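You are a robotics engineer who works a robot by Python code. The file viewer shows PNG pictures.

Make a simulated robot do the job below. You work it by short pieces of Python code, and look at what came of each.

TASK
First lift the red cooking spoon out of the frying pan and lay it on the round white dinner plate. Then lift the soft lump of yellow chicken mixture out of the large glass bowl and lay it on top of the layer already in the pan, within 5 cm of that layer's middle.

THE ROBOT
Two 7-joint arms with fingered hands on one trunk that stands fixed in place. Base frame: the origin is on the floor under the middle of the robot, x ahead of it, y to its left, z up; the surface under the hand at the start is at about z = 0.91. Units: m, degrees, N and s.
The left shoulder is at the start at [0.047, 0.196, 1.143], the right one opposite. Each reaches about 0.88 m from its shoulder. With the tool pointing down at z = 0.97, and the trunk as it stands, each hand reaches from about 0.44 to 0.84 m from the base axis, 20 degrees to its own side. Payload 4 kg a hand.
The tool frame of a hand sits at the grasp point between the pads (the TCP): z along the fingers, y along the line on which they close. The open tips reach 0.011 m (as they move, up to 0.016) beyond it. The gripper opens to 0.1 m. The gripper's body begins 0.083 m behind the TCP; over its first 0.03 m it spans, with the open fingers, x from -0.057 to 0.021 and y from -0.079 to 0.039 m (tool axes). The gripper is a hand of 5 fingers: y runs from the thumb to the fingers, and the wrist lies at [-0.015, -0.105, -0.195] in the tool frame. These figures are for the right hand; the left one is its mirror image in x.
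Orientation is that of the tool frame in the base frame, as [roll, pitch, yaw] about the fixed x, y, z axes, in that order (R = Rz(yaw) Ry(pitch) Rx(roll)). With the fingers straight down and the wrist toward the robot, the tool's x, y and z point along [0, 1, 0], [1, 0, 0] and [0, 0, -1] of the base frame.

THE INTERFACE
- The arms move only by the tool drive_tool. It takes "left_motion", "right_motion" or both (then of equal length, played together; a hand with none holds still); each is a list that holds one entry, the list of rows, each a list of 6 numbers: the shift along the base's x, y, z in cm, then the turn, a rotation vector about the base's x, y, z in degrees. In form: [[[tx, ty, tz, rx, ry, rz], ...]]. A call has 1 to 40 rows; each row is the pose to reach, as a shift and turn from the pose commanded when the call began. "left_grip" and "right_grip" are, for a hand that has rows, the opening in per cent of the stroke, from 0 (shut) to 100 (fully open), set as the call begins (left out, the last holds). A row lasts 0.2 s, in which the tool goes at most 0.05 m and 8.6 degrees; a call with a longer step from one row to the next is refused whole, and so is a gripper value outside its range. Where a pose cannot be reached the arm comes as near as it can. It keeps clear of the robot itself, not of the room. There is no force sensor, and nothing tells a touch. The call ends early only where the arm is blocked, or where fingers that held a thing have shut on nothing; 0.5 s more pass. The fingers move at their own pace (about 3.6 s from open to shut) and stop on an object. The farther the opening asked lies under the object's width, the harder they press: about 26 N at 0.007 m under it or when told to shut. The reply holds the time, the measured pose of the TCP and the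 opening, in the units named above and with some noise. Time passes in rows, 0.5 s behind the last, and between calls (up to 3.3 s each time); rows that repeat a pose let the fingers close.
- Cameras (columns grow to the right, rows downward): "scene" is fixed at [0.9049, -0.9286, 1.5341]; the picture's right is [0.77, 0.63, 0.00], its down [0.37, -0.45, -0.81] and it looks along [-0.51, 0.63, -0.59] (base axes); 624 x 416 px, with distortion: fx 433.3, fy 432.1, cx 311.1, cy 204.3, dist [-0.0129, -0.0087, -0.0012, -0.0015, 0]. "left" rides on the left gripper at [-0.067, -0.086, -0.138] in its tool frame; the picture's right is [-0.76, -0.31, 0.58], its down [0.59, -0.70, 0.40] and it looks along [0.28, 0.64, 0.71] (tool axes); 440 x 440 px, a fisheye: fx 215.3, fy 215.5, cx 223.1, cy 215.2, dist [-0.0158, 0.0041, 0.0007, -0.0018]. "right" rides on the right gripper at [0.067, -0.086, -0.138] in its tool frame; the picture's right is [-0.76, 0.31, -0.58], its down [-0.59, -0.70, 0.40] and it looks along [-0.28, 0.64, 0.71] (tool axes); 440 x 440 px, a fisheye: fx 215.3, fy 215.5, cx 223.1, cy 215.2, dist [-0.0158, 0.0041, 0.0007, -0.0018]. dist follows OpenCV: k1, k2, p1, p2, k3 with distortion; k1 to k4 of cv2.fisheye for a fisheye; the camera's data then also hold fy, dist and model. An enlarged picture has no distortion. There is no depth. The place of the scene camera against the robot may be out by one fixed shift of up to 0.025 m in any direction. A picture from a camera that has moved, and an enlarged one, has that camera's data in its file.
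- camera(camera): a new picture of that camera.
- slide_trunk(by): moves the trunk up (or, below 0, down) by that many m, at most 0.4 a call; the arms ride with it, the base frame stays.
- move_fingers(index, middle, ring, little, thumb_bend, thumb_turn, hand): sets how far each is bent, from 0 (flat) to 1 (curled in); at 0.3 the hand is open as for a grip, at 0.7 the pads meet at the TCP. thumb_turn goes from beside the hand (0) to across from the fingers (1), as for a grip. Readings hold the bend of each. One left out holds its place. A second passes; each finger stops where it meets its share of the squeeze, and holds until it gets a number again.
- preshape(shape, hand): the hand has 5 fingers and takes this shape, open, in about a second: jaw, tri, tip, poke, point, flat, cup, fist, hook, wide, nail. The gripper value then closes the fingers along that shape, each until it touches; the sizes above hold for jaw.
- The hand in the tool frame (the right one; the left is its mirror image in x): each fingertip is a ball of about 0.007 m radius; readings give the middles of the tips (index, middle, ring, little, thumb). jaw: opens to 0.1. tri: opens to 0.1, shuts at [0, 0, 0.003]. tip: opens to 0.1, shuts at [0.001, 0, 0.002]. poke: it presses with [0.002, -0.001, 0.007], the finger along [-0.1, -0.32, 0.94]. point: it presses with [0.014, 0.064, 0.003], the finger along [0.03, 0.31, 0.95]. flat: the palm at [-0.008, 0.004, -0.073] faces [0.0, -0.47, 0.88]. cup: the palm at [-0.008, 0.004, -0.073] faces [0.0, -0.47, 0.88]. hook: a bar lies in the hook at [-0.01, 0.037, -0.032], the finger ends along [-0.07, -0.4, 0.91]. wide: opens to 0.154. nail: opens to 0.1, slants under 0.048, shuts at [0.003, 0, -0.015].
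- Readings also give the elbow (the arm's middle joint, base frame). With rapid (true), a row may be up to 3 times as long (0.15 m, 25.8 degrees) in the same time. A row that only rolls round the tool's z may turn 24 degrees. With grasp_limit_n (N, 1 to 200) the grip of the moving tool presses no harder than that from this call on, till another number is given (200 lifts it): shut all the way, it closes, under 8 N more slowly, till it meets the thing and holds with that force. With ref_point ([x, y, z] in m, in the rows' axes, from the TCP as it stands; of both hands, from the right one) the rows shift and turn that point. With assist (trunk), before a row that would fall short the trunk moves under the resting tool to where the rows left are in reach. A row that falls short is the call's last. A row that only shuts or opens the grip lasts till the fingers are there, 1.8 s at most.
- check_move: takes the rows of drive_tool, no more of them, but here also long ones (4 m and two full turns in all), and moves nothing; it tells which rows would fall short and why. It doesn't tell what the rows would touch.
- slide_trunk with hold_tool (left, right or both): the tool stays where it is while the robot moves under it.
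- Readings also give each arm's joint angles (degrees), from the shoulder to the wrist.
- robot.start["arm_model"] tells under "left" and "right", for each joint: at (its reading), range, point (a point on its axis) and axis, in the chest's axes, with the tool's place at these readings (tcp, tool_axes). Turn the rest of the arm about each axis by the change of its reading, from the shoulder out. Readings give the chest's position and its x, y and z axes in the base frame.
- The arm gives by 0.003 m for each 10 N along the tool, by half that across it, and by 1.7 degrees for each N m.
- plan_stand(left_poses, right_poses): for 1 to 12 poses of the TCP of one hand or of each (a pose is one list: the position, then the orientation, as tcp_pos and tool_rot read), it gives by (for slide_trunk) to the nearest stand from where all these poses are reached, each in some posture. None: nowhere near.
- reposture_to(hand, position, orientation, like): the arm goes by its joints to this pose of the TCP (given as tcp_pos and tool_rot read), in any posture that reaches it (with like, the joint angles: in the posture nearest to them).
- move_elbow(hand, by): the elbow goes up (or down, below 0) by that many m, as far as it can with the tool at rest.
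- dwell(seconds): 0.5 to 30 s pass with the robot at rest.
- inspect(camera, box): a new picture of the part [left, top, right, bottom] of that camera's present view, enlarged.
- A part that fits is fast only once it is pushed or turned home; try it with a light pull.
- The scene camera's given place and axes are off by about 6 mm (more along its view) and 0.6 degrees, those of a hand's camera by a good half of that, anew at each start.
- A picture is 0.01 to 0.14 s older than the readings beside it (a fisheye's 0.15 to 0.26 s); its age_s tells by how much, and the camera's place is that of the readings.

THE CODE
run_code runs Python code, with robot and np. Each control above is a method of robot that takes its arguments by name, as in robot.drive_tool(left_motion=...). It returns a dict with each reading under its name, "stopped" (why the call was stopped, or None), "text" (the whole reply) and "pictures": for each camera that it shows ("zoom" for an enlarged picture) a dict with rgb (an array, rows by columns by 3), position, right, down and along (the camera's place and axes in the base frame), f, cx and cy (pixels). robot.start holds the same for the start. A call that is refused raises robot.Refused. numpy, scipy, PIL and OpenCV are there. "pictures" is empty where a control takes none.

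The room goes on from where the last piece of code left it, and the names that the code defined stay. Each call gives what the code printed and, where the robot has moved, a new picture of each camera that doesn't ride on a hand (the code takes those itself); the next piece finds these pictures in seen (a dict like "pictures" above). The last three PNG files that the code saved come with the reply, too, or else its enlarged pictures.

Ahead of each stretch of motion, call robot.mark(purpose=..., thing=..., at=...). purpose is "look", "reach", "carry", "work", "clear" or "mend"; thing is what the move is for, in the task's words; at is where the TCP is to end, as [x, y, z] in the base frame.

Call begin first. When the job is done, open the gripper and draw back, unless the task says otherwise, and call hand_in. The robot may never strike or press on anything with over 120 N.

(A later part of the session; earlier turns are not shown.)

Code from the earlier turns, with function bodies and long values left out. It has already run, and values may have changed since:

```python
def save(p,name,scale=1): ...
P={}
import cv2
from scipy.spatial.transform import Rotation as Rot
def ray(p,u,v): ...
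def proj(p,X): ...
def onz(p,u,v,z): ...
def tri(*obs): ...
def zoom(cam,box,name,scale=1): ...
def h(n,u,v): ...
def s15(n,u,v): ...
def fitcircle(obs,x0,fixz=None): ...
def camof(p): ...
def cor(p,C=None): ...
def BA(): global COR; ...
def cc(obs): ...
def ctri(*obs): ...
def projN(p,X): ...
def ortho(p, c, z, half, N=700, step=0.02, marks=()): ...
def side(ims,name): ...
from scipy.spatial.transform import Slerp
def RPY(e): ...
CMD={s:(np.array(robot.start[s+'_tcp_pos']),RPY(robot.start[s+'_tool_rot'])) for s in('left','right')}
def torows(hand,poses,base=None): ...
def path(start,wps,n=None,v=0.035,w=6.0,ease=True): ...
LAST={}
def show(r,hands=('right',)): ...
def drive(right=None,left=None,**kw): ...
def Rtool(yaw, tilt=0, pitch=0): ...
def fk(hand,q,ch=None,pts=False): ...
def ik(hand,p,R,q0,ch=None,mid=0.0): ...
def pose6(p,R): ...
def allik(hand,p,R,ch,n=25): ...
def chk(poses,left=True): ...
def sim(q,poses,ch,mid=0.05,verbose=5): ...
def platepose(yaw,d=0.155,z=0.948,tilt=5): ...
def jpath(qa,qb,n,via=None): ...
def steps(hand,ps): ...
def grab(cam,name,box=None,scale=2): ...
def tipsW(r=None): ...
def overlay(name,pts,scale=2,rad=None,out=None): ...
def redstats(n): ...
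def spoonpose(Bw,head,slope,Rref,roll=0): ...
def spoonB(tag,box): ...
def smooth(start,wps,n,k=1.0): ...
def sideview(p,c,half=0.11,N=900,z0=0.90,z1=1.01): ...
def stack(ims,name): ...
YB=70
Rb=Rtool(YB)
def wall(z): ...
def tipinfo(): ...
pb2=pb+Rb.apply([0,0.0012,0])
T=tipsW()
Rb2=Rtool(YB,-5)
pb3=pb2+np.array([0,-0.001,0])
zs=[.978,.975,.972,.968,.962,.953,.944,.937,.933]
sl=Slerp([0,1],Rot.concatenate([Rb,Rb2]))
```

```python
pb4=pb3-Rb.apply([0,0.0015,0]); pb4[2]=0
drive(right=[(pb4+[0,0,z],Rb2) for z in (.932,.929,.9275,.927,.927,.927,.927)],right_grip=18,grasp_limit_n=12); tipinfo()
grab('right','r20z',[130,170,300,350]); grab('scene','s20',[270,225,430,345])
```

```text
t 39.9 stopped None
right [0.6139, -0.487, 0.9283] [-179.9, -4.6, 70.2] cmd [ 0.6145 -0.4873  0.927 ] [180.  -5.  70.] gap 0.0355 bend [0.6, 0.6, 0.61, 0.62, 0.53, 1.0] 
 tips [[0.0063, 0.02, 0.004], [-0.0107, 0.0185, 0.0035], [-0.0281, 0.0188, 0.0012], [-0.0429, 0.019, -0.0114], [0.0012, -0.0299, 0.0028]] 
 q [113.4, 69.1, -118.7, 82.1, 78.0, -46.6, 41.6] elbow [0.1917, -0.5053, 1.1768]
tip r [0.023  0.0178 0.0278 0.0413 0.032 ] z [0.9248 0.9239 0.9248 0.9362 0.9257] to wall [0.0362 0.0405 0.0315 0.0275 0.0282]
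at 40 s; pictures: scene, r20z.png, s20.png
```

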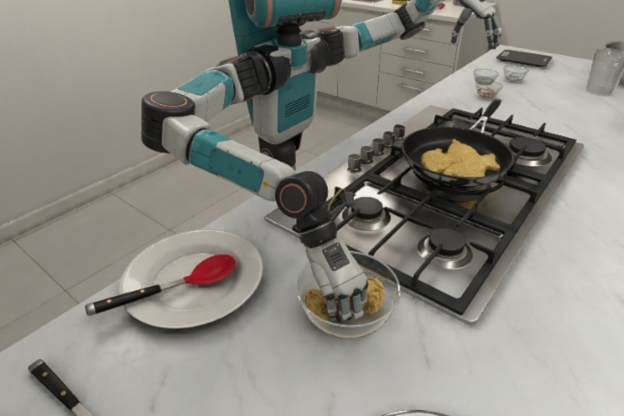

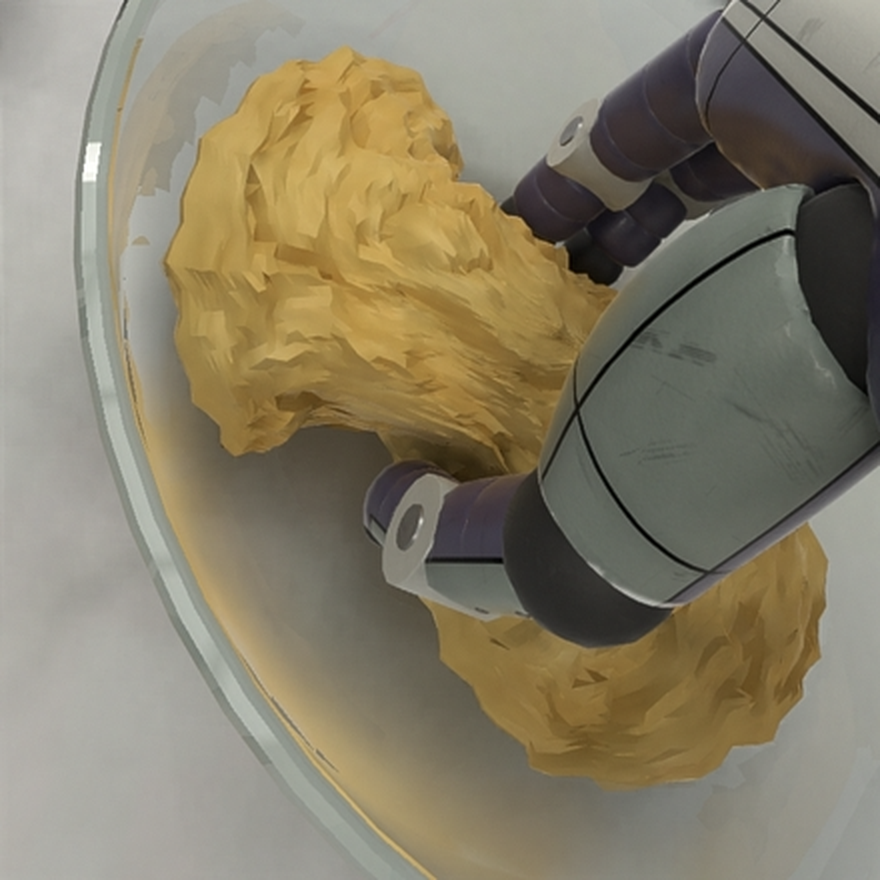

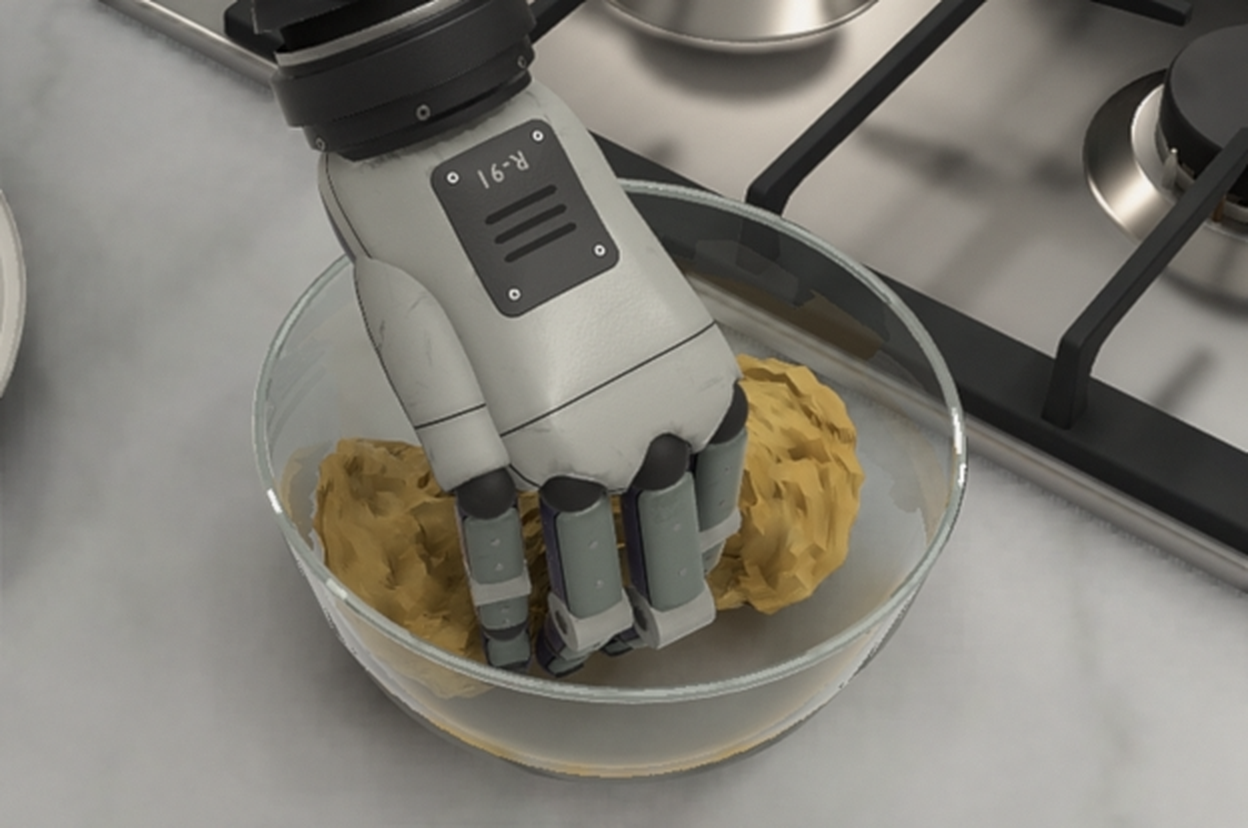

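```python
robot.mark(purpose='carry',thing='lump of chicken mixture',at=[0.578,0.05,0.995])
drive(right=smooth(CMD['right'],[(pb4+[0,0,.985],Rb2)],9,k=.9),right_grip=10,grasp_limit_n=12); tipinfo()
grab('right','r21z',[130,170,300,350]); grab('scene','s21',[270,225,430,345])
```

```text
t 42.8 stopped None
right [0.6159, -0.4848, 0.9856] [-179.9, -4.6, 70.1] cmd [ 0.6145 -0.4873  0.985 ] [180.  -5.  70.] gap 0.011 bend [0.69, 0.7, 0.71, 0.73, 0.56, 1.0] 
 tips [[0.0056, 0.0085, 0.0029], [-0.0118, 0.0062, 0.0043], [-0.0285, 0.0031, 0.0007], [-0.0434, 0.0031, -0.0128], [0.0019, -0.0269, 0.0046]] 
 q [117.7, 69.4, -114.7, 81.9, 80.2, -54.2, 38.2] elbow [0.186, -0.5089, 1.187]
tip r [0.0173 0.0066 0.0193 0.0352 0.0292] z [0.9831 0.9804 0.9826 0.9949 0.9812] to wall [0.0667 0.0769 0.0646 0.0498 0.0545]
at 43 s; pictures: scene, r21z.png, s21.png
```

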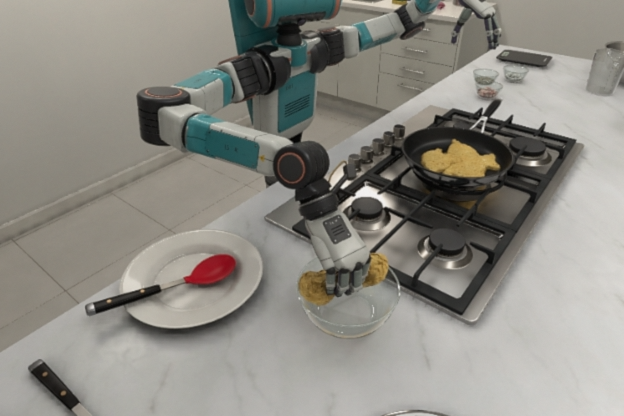

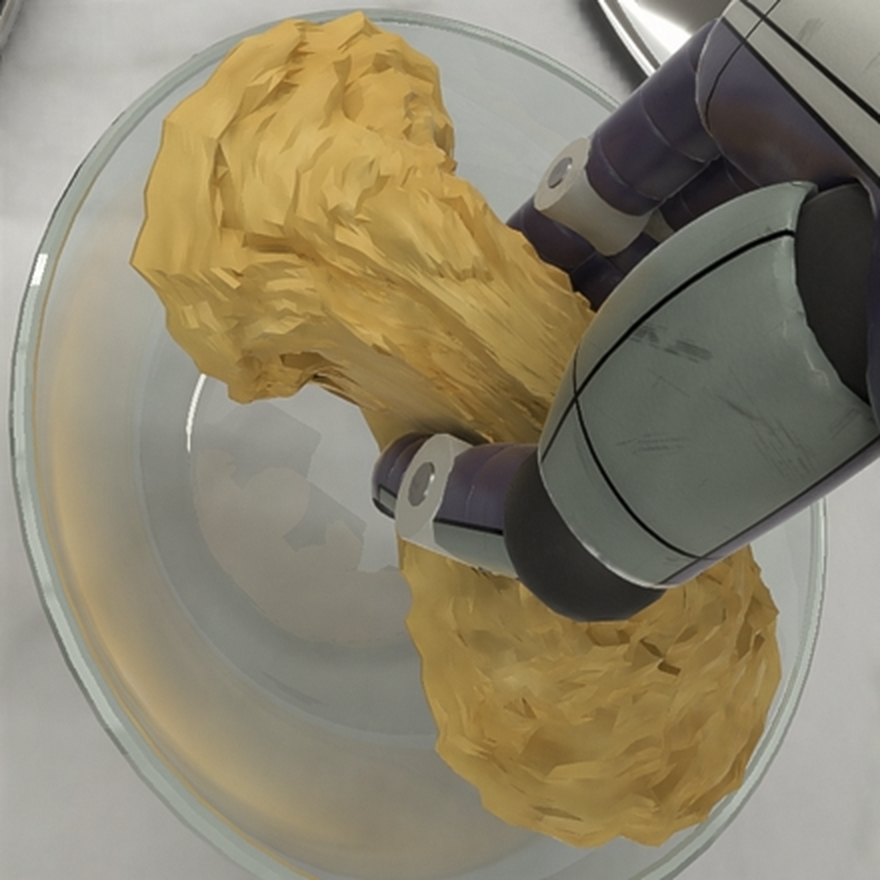

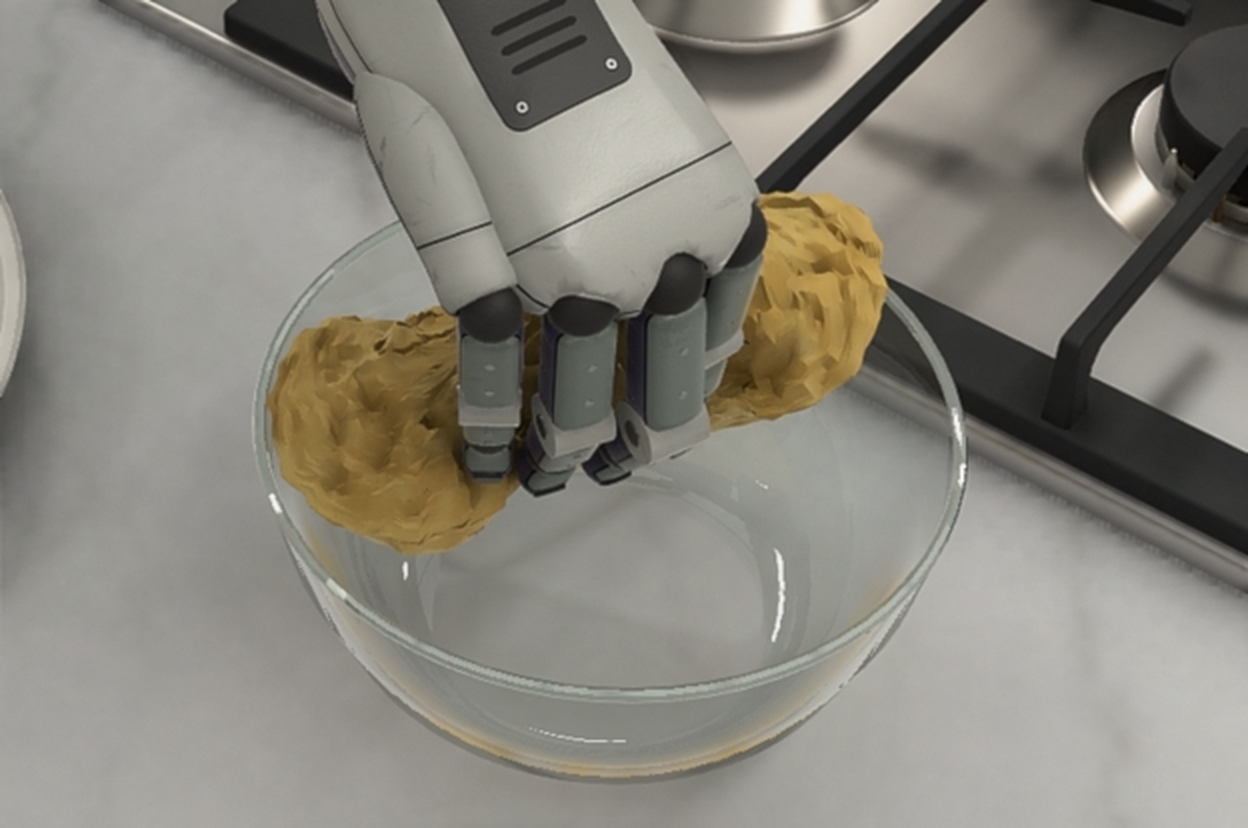

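```python
grab('left','l22'); grab('right','r22'); grab('scene','s22',[395,115,525,200]); grab('scene','s22b',[270,225,430,345]); grab('right','r22z',[130,170,300,350])
def ymask(a):
    hsv=cv2.cvtColor(np.ascontiguousarray(a),cv2.COLOR_RGB2HSV); return ((hsv[...,0]>=15)&(hsv[...,0]<=28)&(hsv[...,1]>105)&(hsv[...,2]>60))
def grid(c,z,half,N):
    g=np.linspace(half,-half,N); return np.stack([c[0]+g[:,None]+0*g[None,:],c[1]+0*g[:,None]+g[None,:],np.full((N,N),z)],-1)
def footprint(n,c,z,half=.125,N=250):
    X=grid(c,z,half,N); uv=projN(cor(P[n]),X).astype(np.float32); m=cv2.remap(ymask(P[n]['rgb']).astype(np.uint8),uv[...,0],uv[...,1],cv2.INTER_NEAREST)>0
    m&=np.linalg.norm(X[...,:2]-np.array(c),axis=-1)<half
    Q=X[m]; print(n,'centroid',Q.mean(0).round(4),'bbox mid',((Q.min(0)+Q.max(0))/2).round(4),'size',(Q.max(0)-Q.min(0)).round(3)); return Q
for n in['l22','s22','r8','r4']: footprint(n,(.575,.041),.973)
pm,Rm=np.array(LAST['right_tcp_pos']),RPY(LAST['right_tool_rot'])
for n in['r22z','s22b']:
    Q=footprint(n,(.61,-.49),.995); Qt=Rm.inv().apply(Q-pm); print(' tool',Qt.mean(0).round(3),Qt.min(0).round(3),Qt.max(0).round(3))
print('change',(ymask(P['r22z']['rgb'])^ymask(P['r21z']['rgb'])).sum())
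side([ortho(P['l22'],(.575,.04),.973,.15),ortho(P['s22'],(.575,.04),.973,.15)],'op.png')
side([ortho(P['r22z'],(.61,-.49),.995,.11,marks=[pm[:2]]),ortho(P['s22b'],(.61,-.49),.995,.11,marks=[pm[:2]])],'ob.png')
```

```text
l22 centroid [0.5768 0.0567 0.973 ] bbox mid [0.581 0.052 0.973] size [0.19  0.202 0.   ]
s22 centroid [0.5821 0.0523 0.973 ] bbox mid [0.5865 0.0581 0.973 ] size [0.185 0.196 0.   ]
r8 centroid [0.5735 0.0508 0.973 ] bbox mid [0.5825 0.044  0.973 ] size [0.189 0.19  0.   ]
r4 centroid [0.5671 0.0552 0.973 ] bbox mid [0.5785 0.044  0.973 ] size [0.181 0.19  0.   ]
r22z centroid [ 0.6088 -0.4743  0.995 ] bbox mid [ 0.609 -0.484  0.995] size [0.144 0.132 0.   ]
 tool [ 0.008 -0.01  -0.009] [-0.078 -0.07  -0.016] [ 0.072  0.051 -0.004]
s22b centroid [ 0.6025 -0.4934  0.995 ] bbox mid [ 0.6    -0.4825  0.995 ] size [0.117 0.171 0.   ]
 tool [-0.012 -0.01  -0.01 ] [-0.09  -0.057 -0.017] [ 0.087  0.031 -0.002]
change 96
at 43 s; pictures: r22z.png, op.png, ob.png
```

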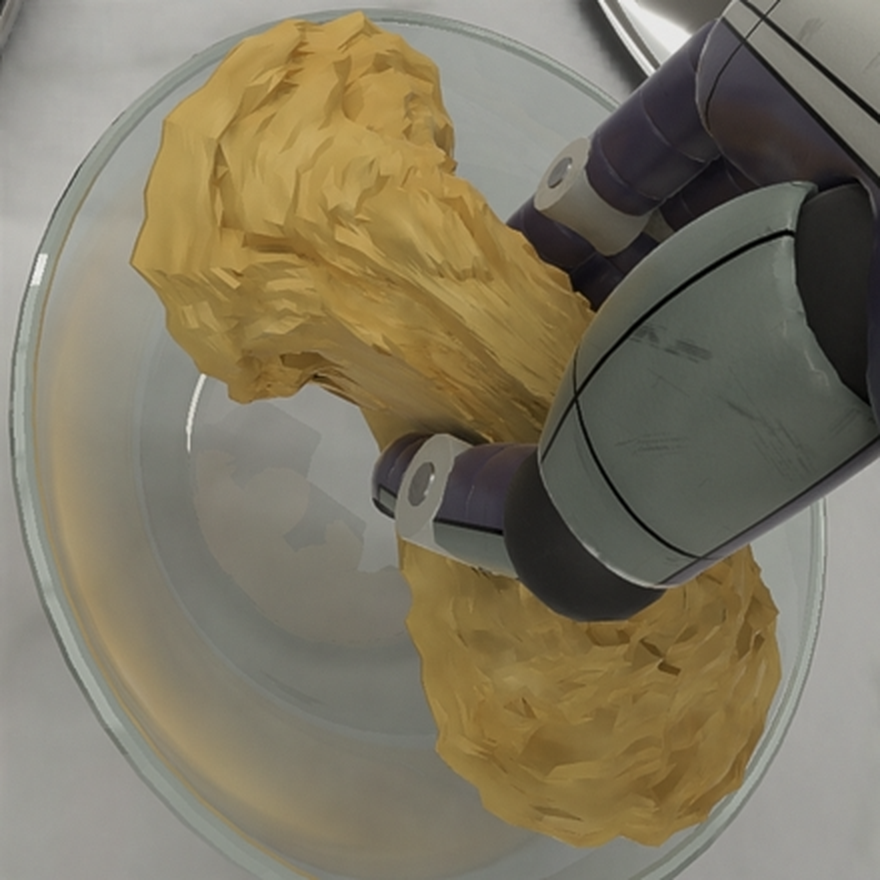

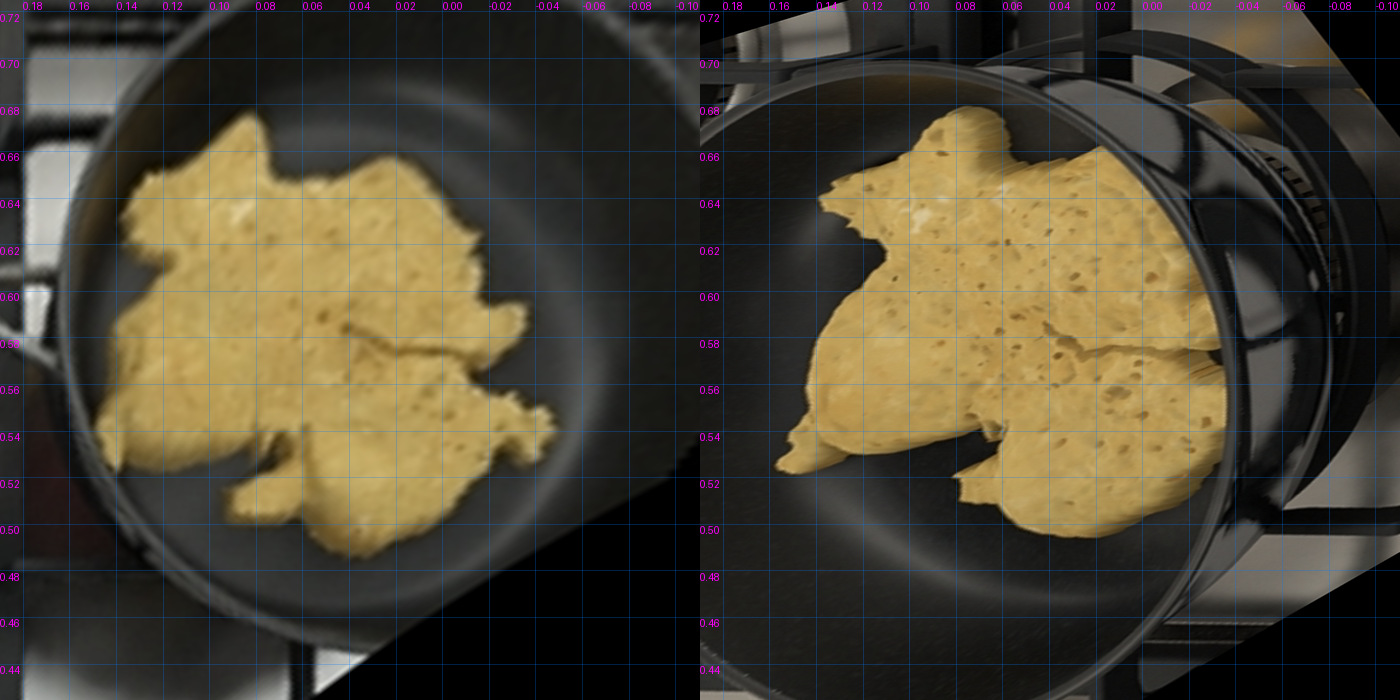

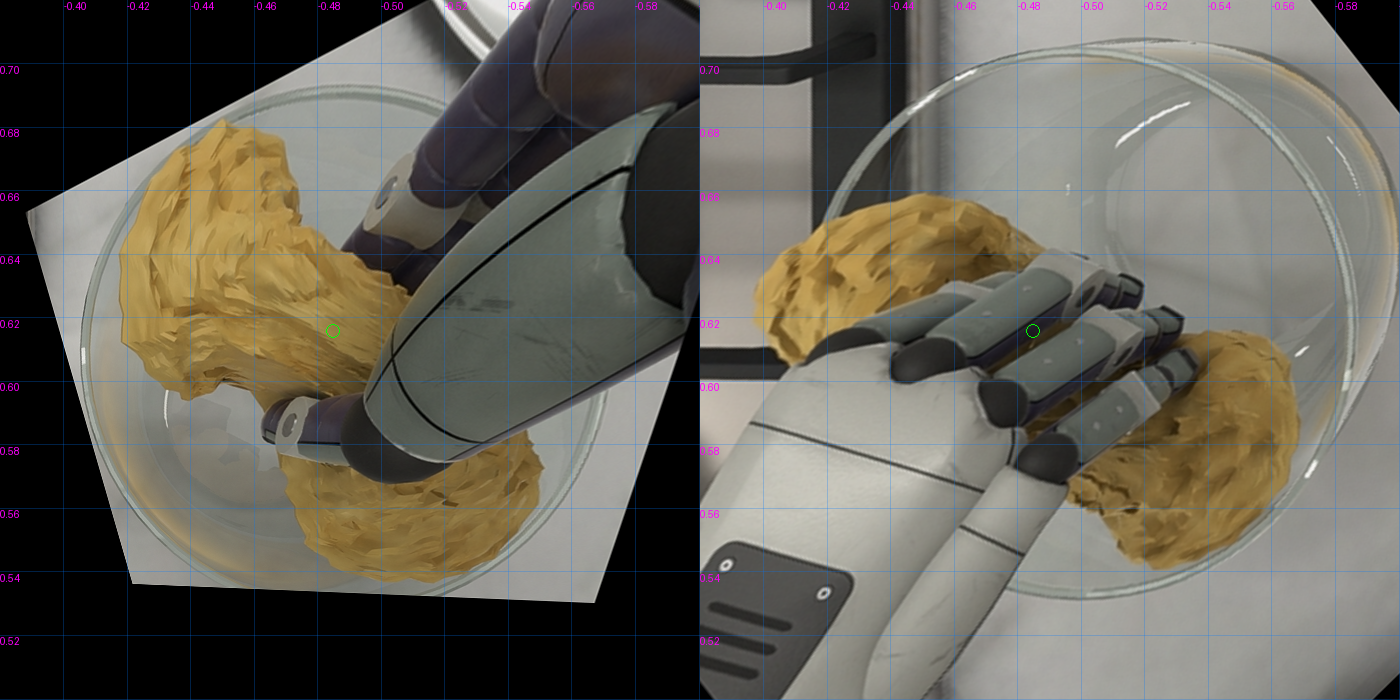

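```python
LM=np.array([0.579,0.052,0]); Rp=Rtool(105,-4); o=Rp.apply([-0.007,-0.014,0]); pp=LM-o; pp[2]=0; pp[1]-=0.002; print(pp)
W=[(pb4+[0,0.004,1.04],Rb2),(np.array([.612,-.42,1.062]),Rtool(74,-5)),(np.array([.60,-.12,1.065]),Rtool(95,-5)),(pp+[0,-0.015,1.052],Rtool(104,-4)),(pp+[0,0,1.025],Rp)]
F=smooth(CMD['right'],W,24,k=.8); print(steps('right',F))
t=chk(F+[(pp+[0,0,.988],Rp),(pp+[0,0,1.08],Rp),(np.array([.5,-.2,1.15]),Rtool(90))],left=False); print(t)
if t.startswith('every'):
    robot.mark(purpose='carry',thing='lump of chicken mixture',at=[float(v) for v in pp+[0,0,.99]])
    drive(right=F)
    grab('right','r23'); grab('left','l23',[320,70,440,200]); grab('scene','s23',[395,105,525,200])
```

```text
[0.59071564 0.06036848 0.        ]
(np.float64(0.03636887617454651), np.float64(2.49134589823281))
every row is in reach
t 48.1 stopped None
right [0.5891, 0.0638, 1.0256] [179.8, -3.8, 104.9] cmd [0.5907 0.0604 1.025 ] [180.  -4. 105.] gap 0.0128 bend [0.69, 0.7, 0.72, 0.73, 0.58, 1.0] 
 tips [[0.006, 0.0083, 0.0017], [-0.0123, 0.0057, 0.0039], [-0.0282, 0.0007, 0.0012], [-0.0426, 0.0018, -0.0129], [-0.0001, -0.0272, 0.0042]] 
 q [118.4, 18.1, -107.5, 93.4, 78.4, -58.2, 68.9] elbow [0.3608, -0.2754, 1.265]
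at 48 s; pictures: scene, r23.png, l23.png, s23.png
```

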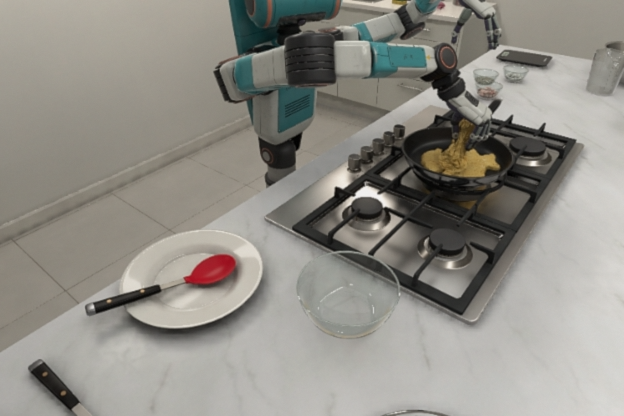

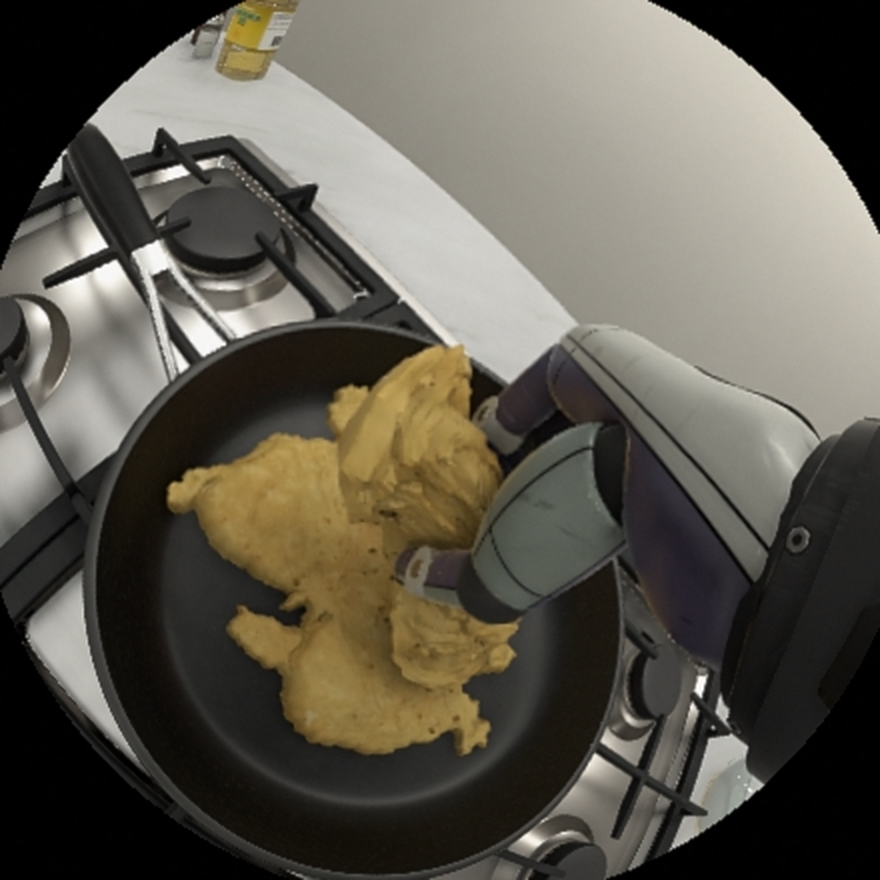

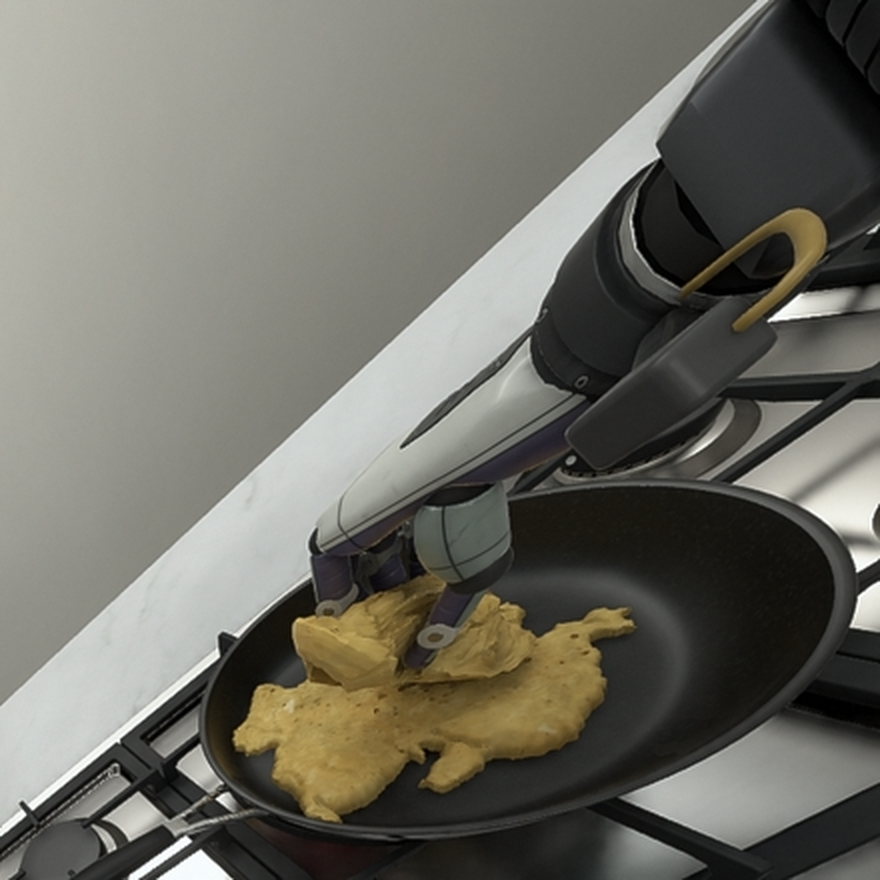

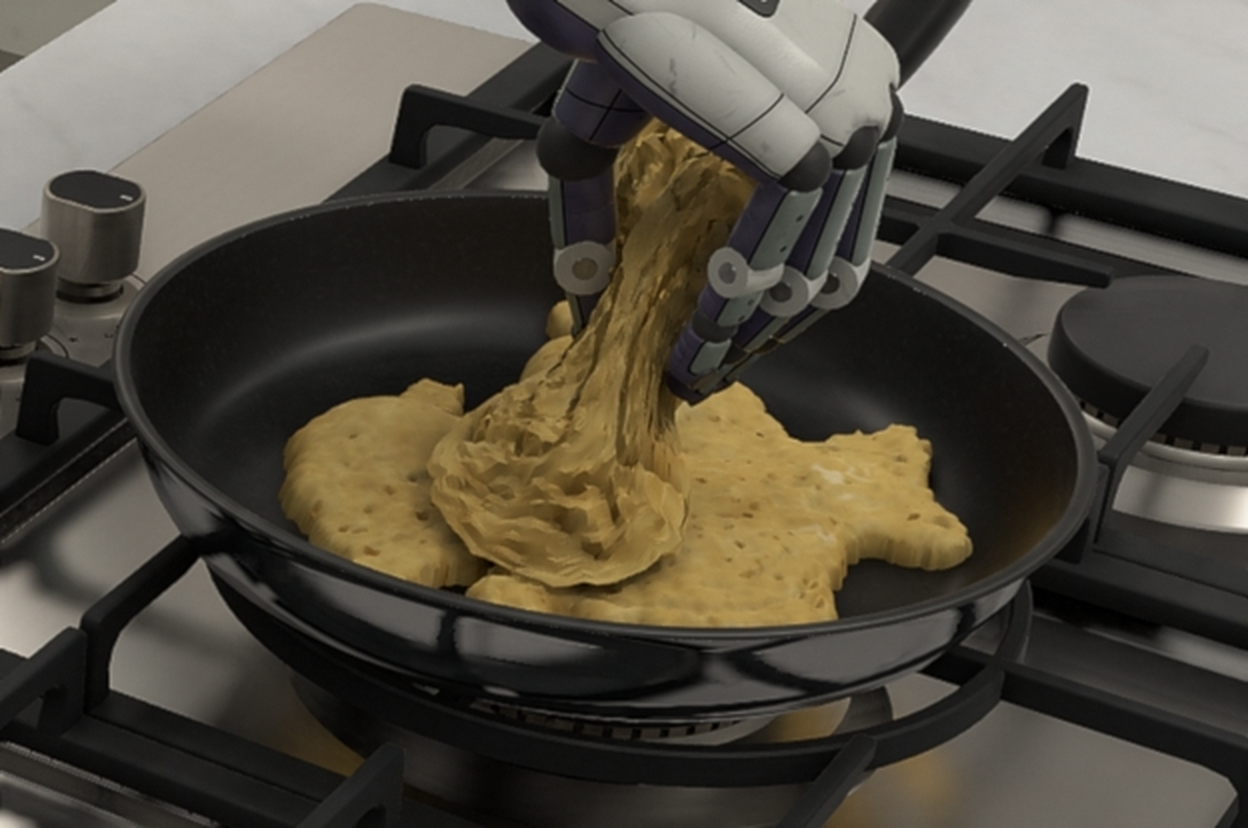

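```python
pd=pp+np.array([-0.002,0.008,0.991])
robot.mark(purpose='carry',thing='lump of chicken mixture',at=[float(v) for v in pd])
drive(right=smooth(CMD['right'],[(pd,Rtool(105,2))],5,k=.7))
grab('right','r24'); grab('left','l24',[345,95,435,190]); grab('scene','s24',[395,105,525,200])
```

```text
t 49.6 stopped None
right [0.5886, 0.0702, 0.9921] [-179.9, 2.3, 104.8] cmd [0.5887 0.0684 0.991 ] [180.   2. 105.] gap 0.011 bend [0.69, 0.7, 0.72, 0.73, 0.58, 1.0] 
 tips [[0.0062, 0.0091, 0.0025], [-0.0123, 0.0057, 0.0039], [-0.0282, 0.0007, 0.0012], [-0.0426, 0.0018, -0.0129], [0.0007, -0.0267, 0.004]] 
 q [116.9, 13.5, -110.1, 92.2, 74.3, -60.8, 70.9] elbow [0.3661, -0.247, 1.2594]
at 50 s; pictures: scene, r24.png, l24.png, s24.png
```

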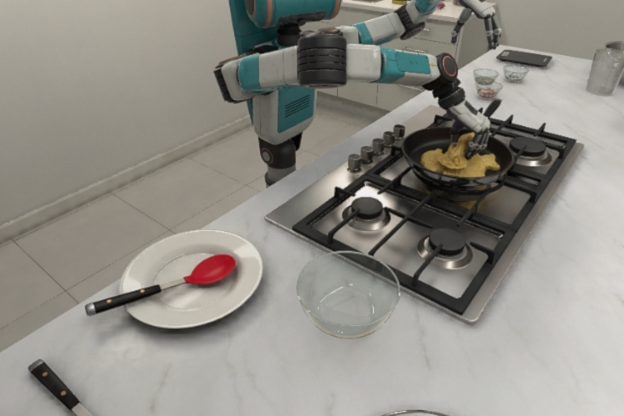

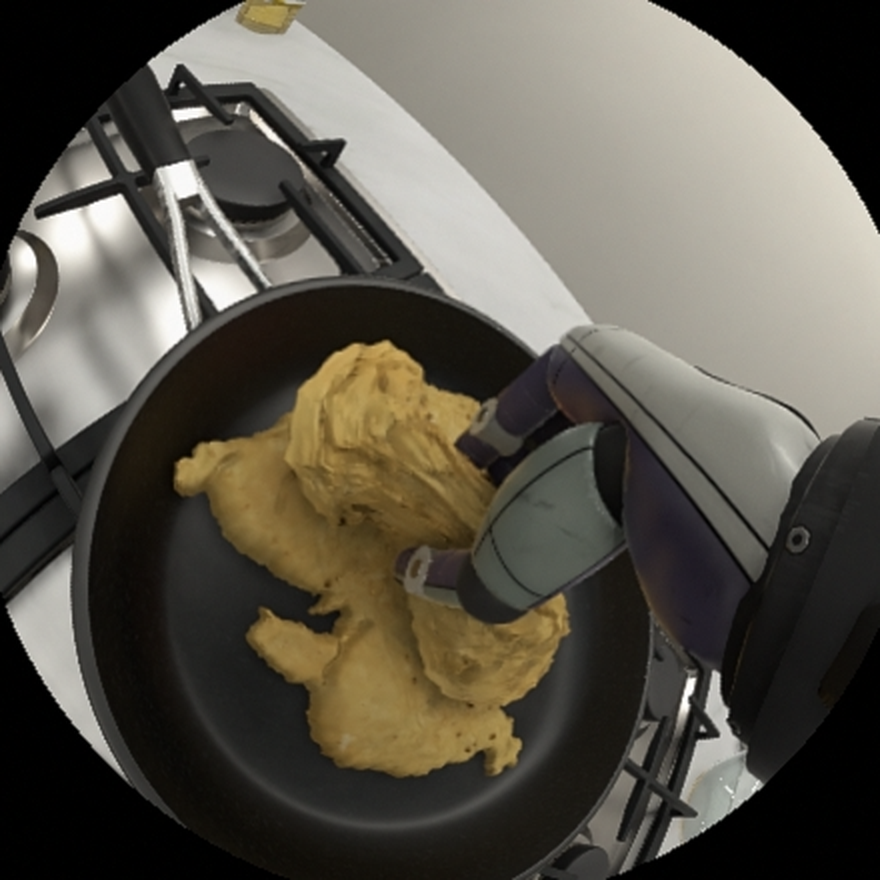

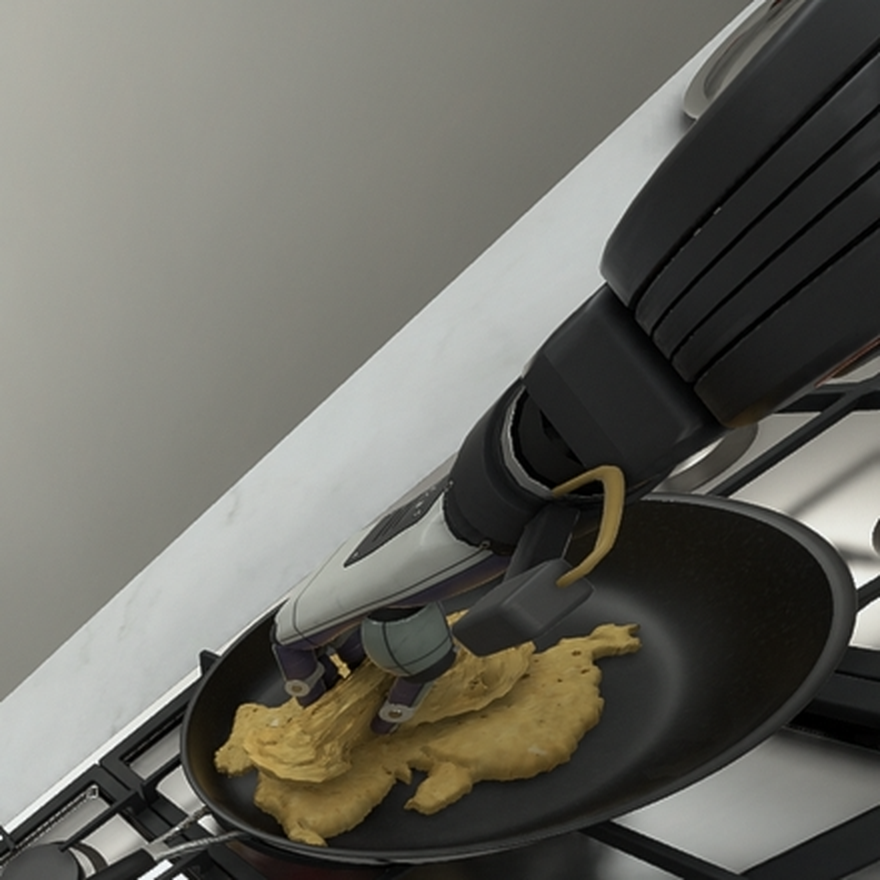

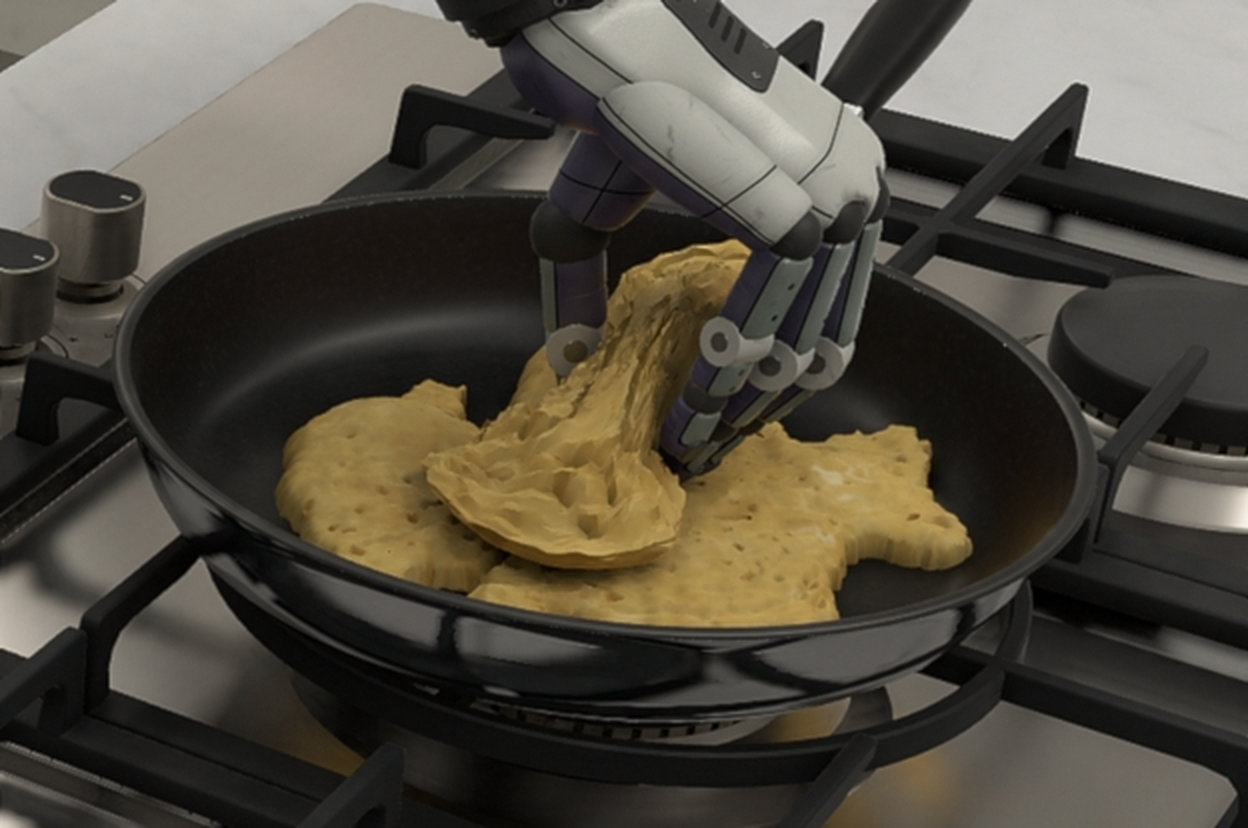

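```python
robot.mark(purpose='clear',thing='lump of chicken mixture',at=[0.52,-0.12,1.14])
drive(right=[CMD['right']],right_grip=60)
grab('right','r25'); grab('left','l25',[345,95,435,190]); grab('scene','s25',[395,105,525,200])
```

```text
t 50.7 stopped None
right [0.5897, 0.0719, 0.9919] [-179.9, 2.2, 104.9] cmd [0.5887 0.0684 0.991 ] [180.   2. 105.] gap 0.0913 bend [0.33, 0.33, 0.33, 0.33, 0.34, 0.98] 
 tips [[0.0061, 0.0518, 0.0006], [-0.0114, 0.0536, 0.004], [-0.0284, 0.0538, -0.0002], [-0.0431, 0.0502, -0.0191], [0.0006, -0.054, 0.0028]] 
 q [116.8, 13.5, -110.1, 92.3, 74.2, -60.7, 71.0] elbow [0.3682, -0.2481, 1.2589]
at 51 s; pictures: scene, r25.png, l25.png, s25.png
```

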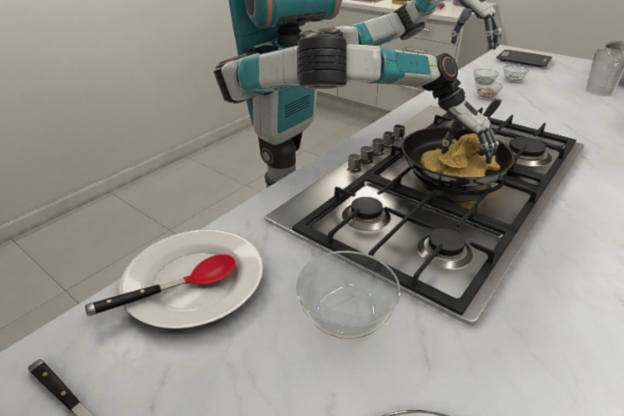

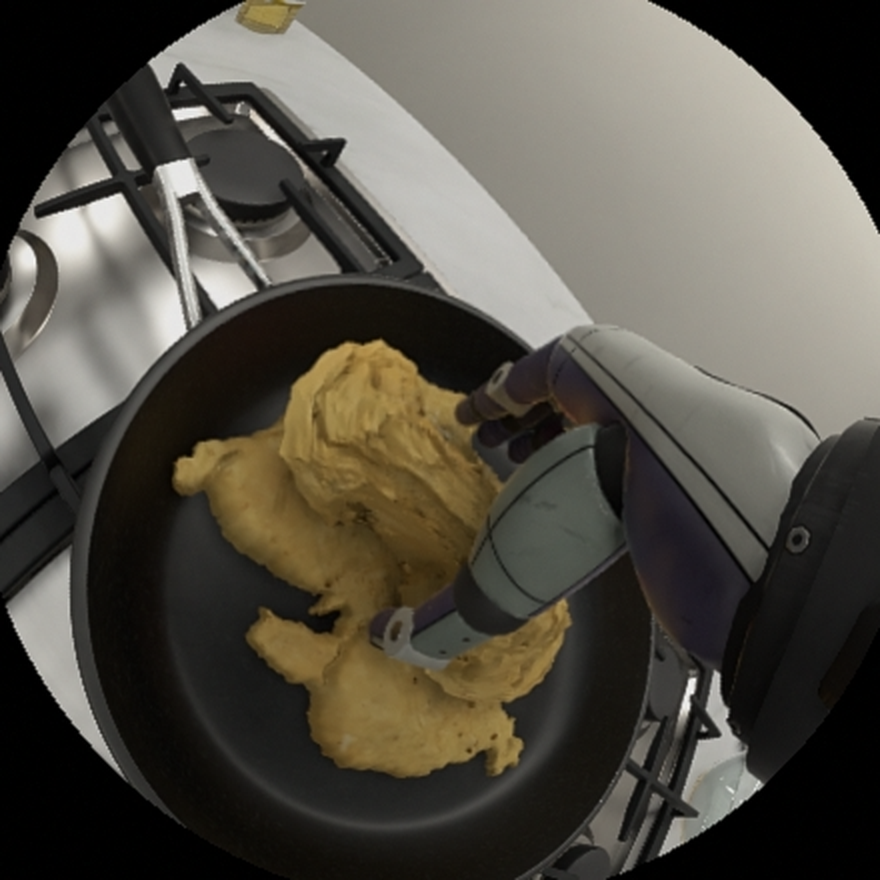

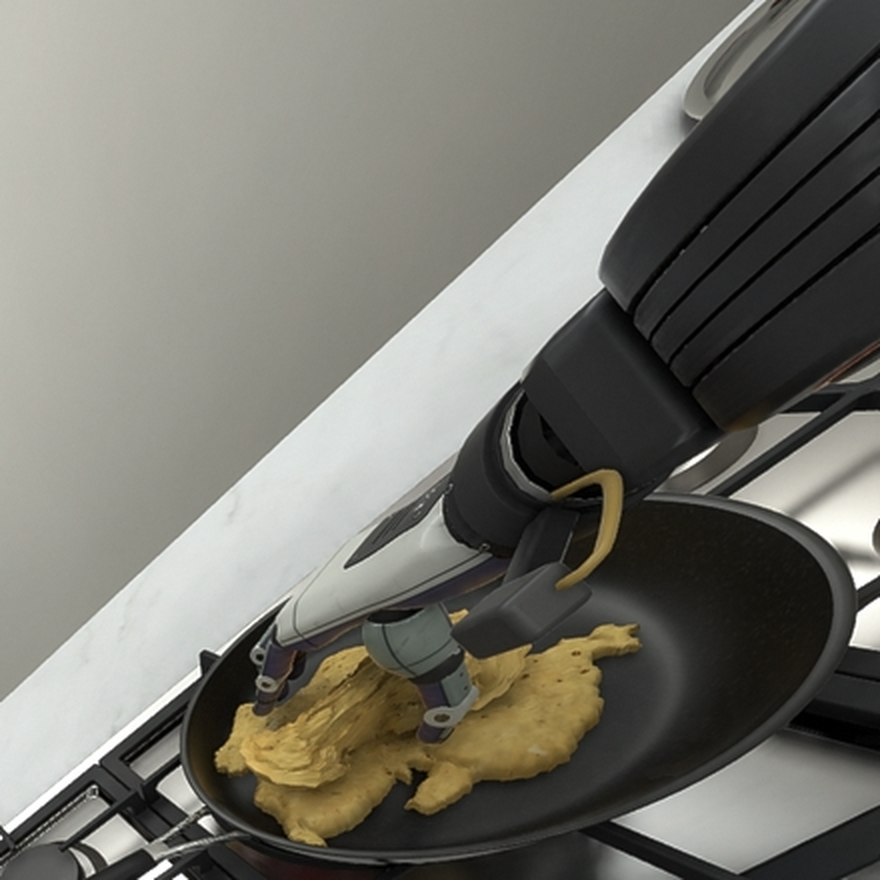

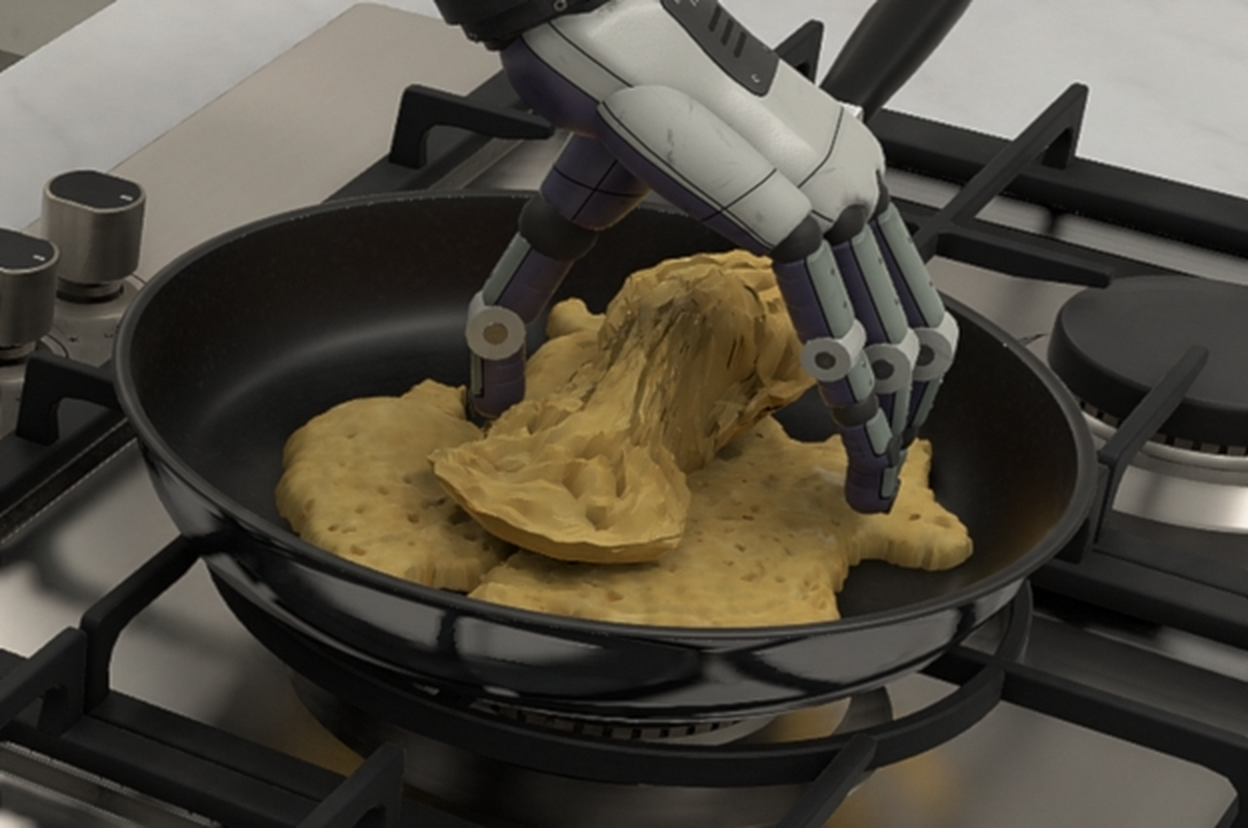

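```python
endp=np.array([.54,-.06,1.15])
G=smooth(CMD['right'],[(pd+[0,0,.075],Rtool(105,2)),(endp,Rtool(100,2))],10,k=.7); t=chk(G,left=False); print(steps('right',G),t)
if t.startswith('every'):
    robot.mark(purpose='clear',thing='lump of chicken mixture',at=[float(v) for v in endp])
    drive(right=G,right_grip=68)
    grab('right','r26'); grab('left','l26',[345,95,435,190]); grab('scene','s26',[395,105,525,200])
    side([ortho(P[n],(.575,.04),.997,.15,N=520,marks=[(.579,.052),(.579,.052,.05)]) for n in('r26','l26','s26')],'op.png')
    grab('scene','s27',[70,205,410,345])
```

```text
(np.float64(0.033831701564325994), np.float64(0.9711973402183979)) every row is in reach
t 53.2 stopped None
right [0.5396, -0.0589, 1.1514] [179.7, 1.9, 100.3] cmd [ 0.54 -0.06  1.15] [180.   2. 100.] gap 0.1032 bend [0.28, 0.29, 0.29, 0.28, 0.2, 0.98] 
 tips [[0.0061, 0.0576, -0.0012], [-0.0112, 0.0588, 0.0026], [-0.0282, 0.0597, -0.0011], [-0.0446, 0.0544, -0.022], [0.0002, -0.0604, 0.0021]] 
 q [133.7, 34.6, -103.6, 104.7, 89.4, -72.9, 60.4] elbow [0.2867, -0.3657, 1.3225]
at 53 s; pictures: scene, s26.png, op.png, s27.png
```

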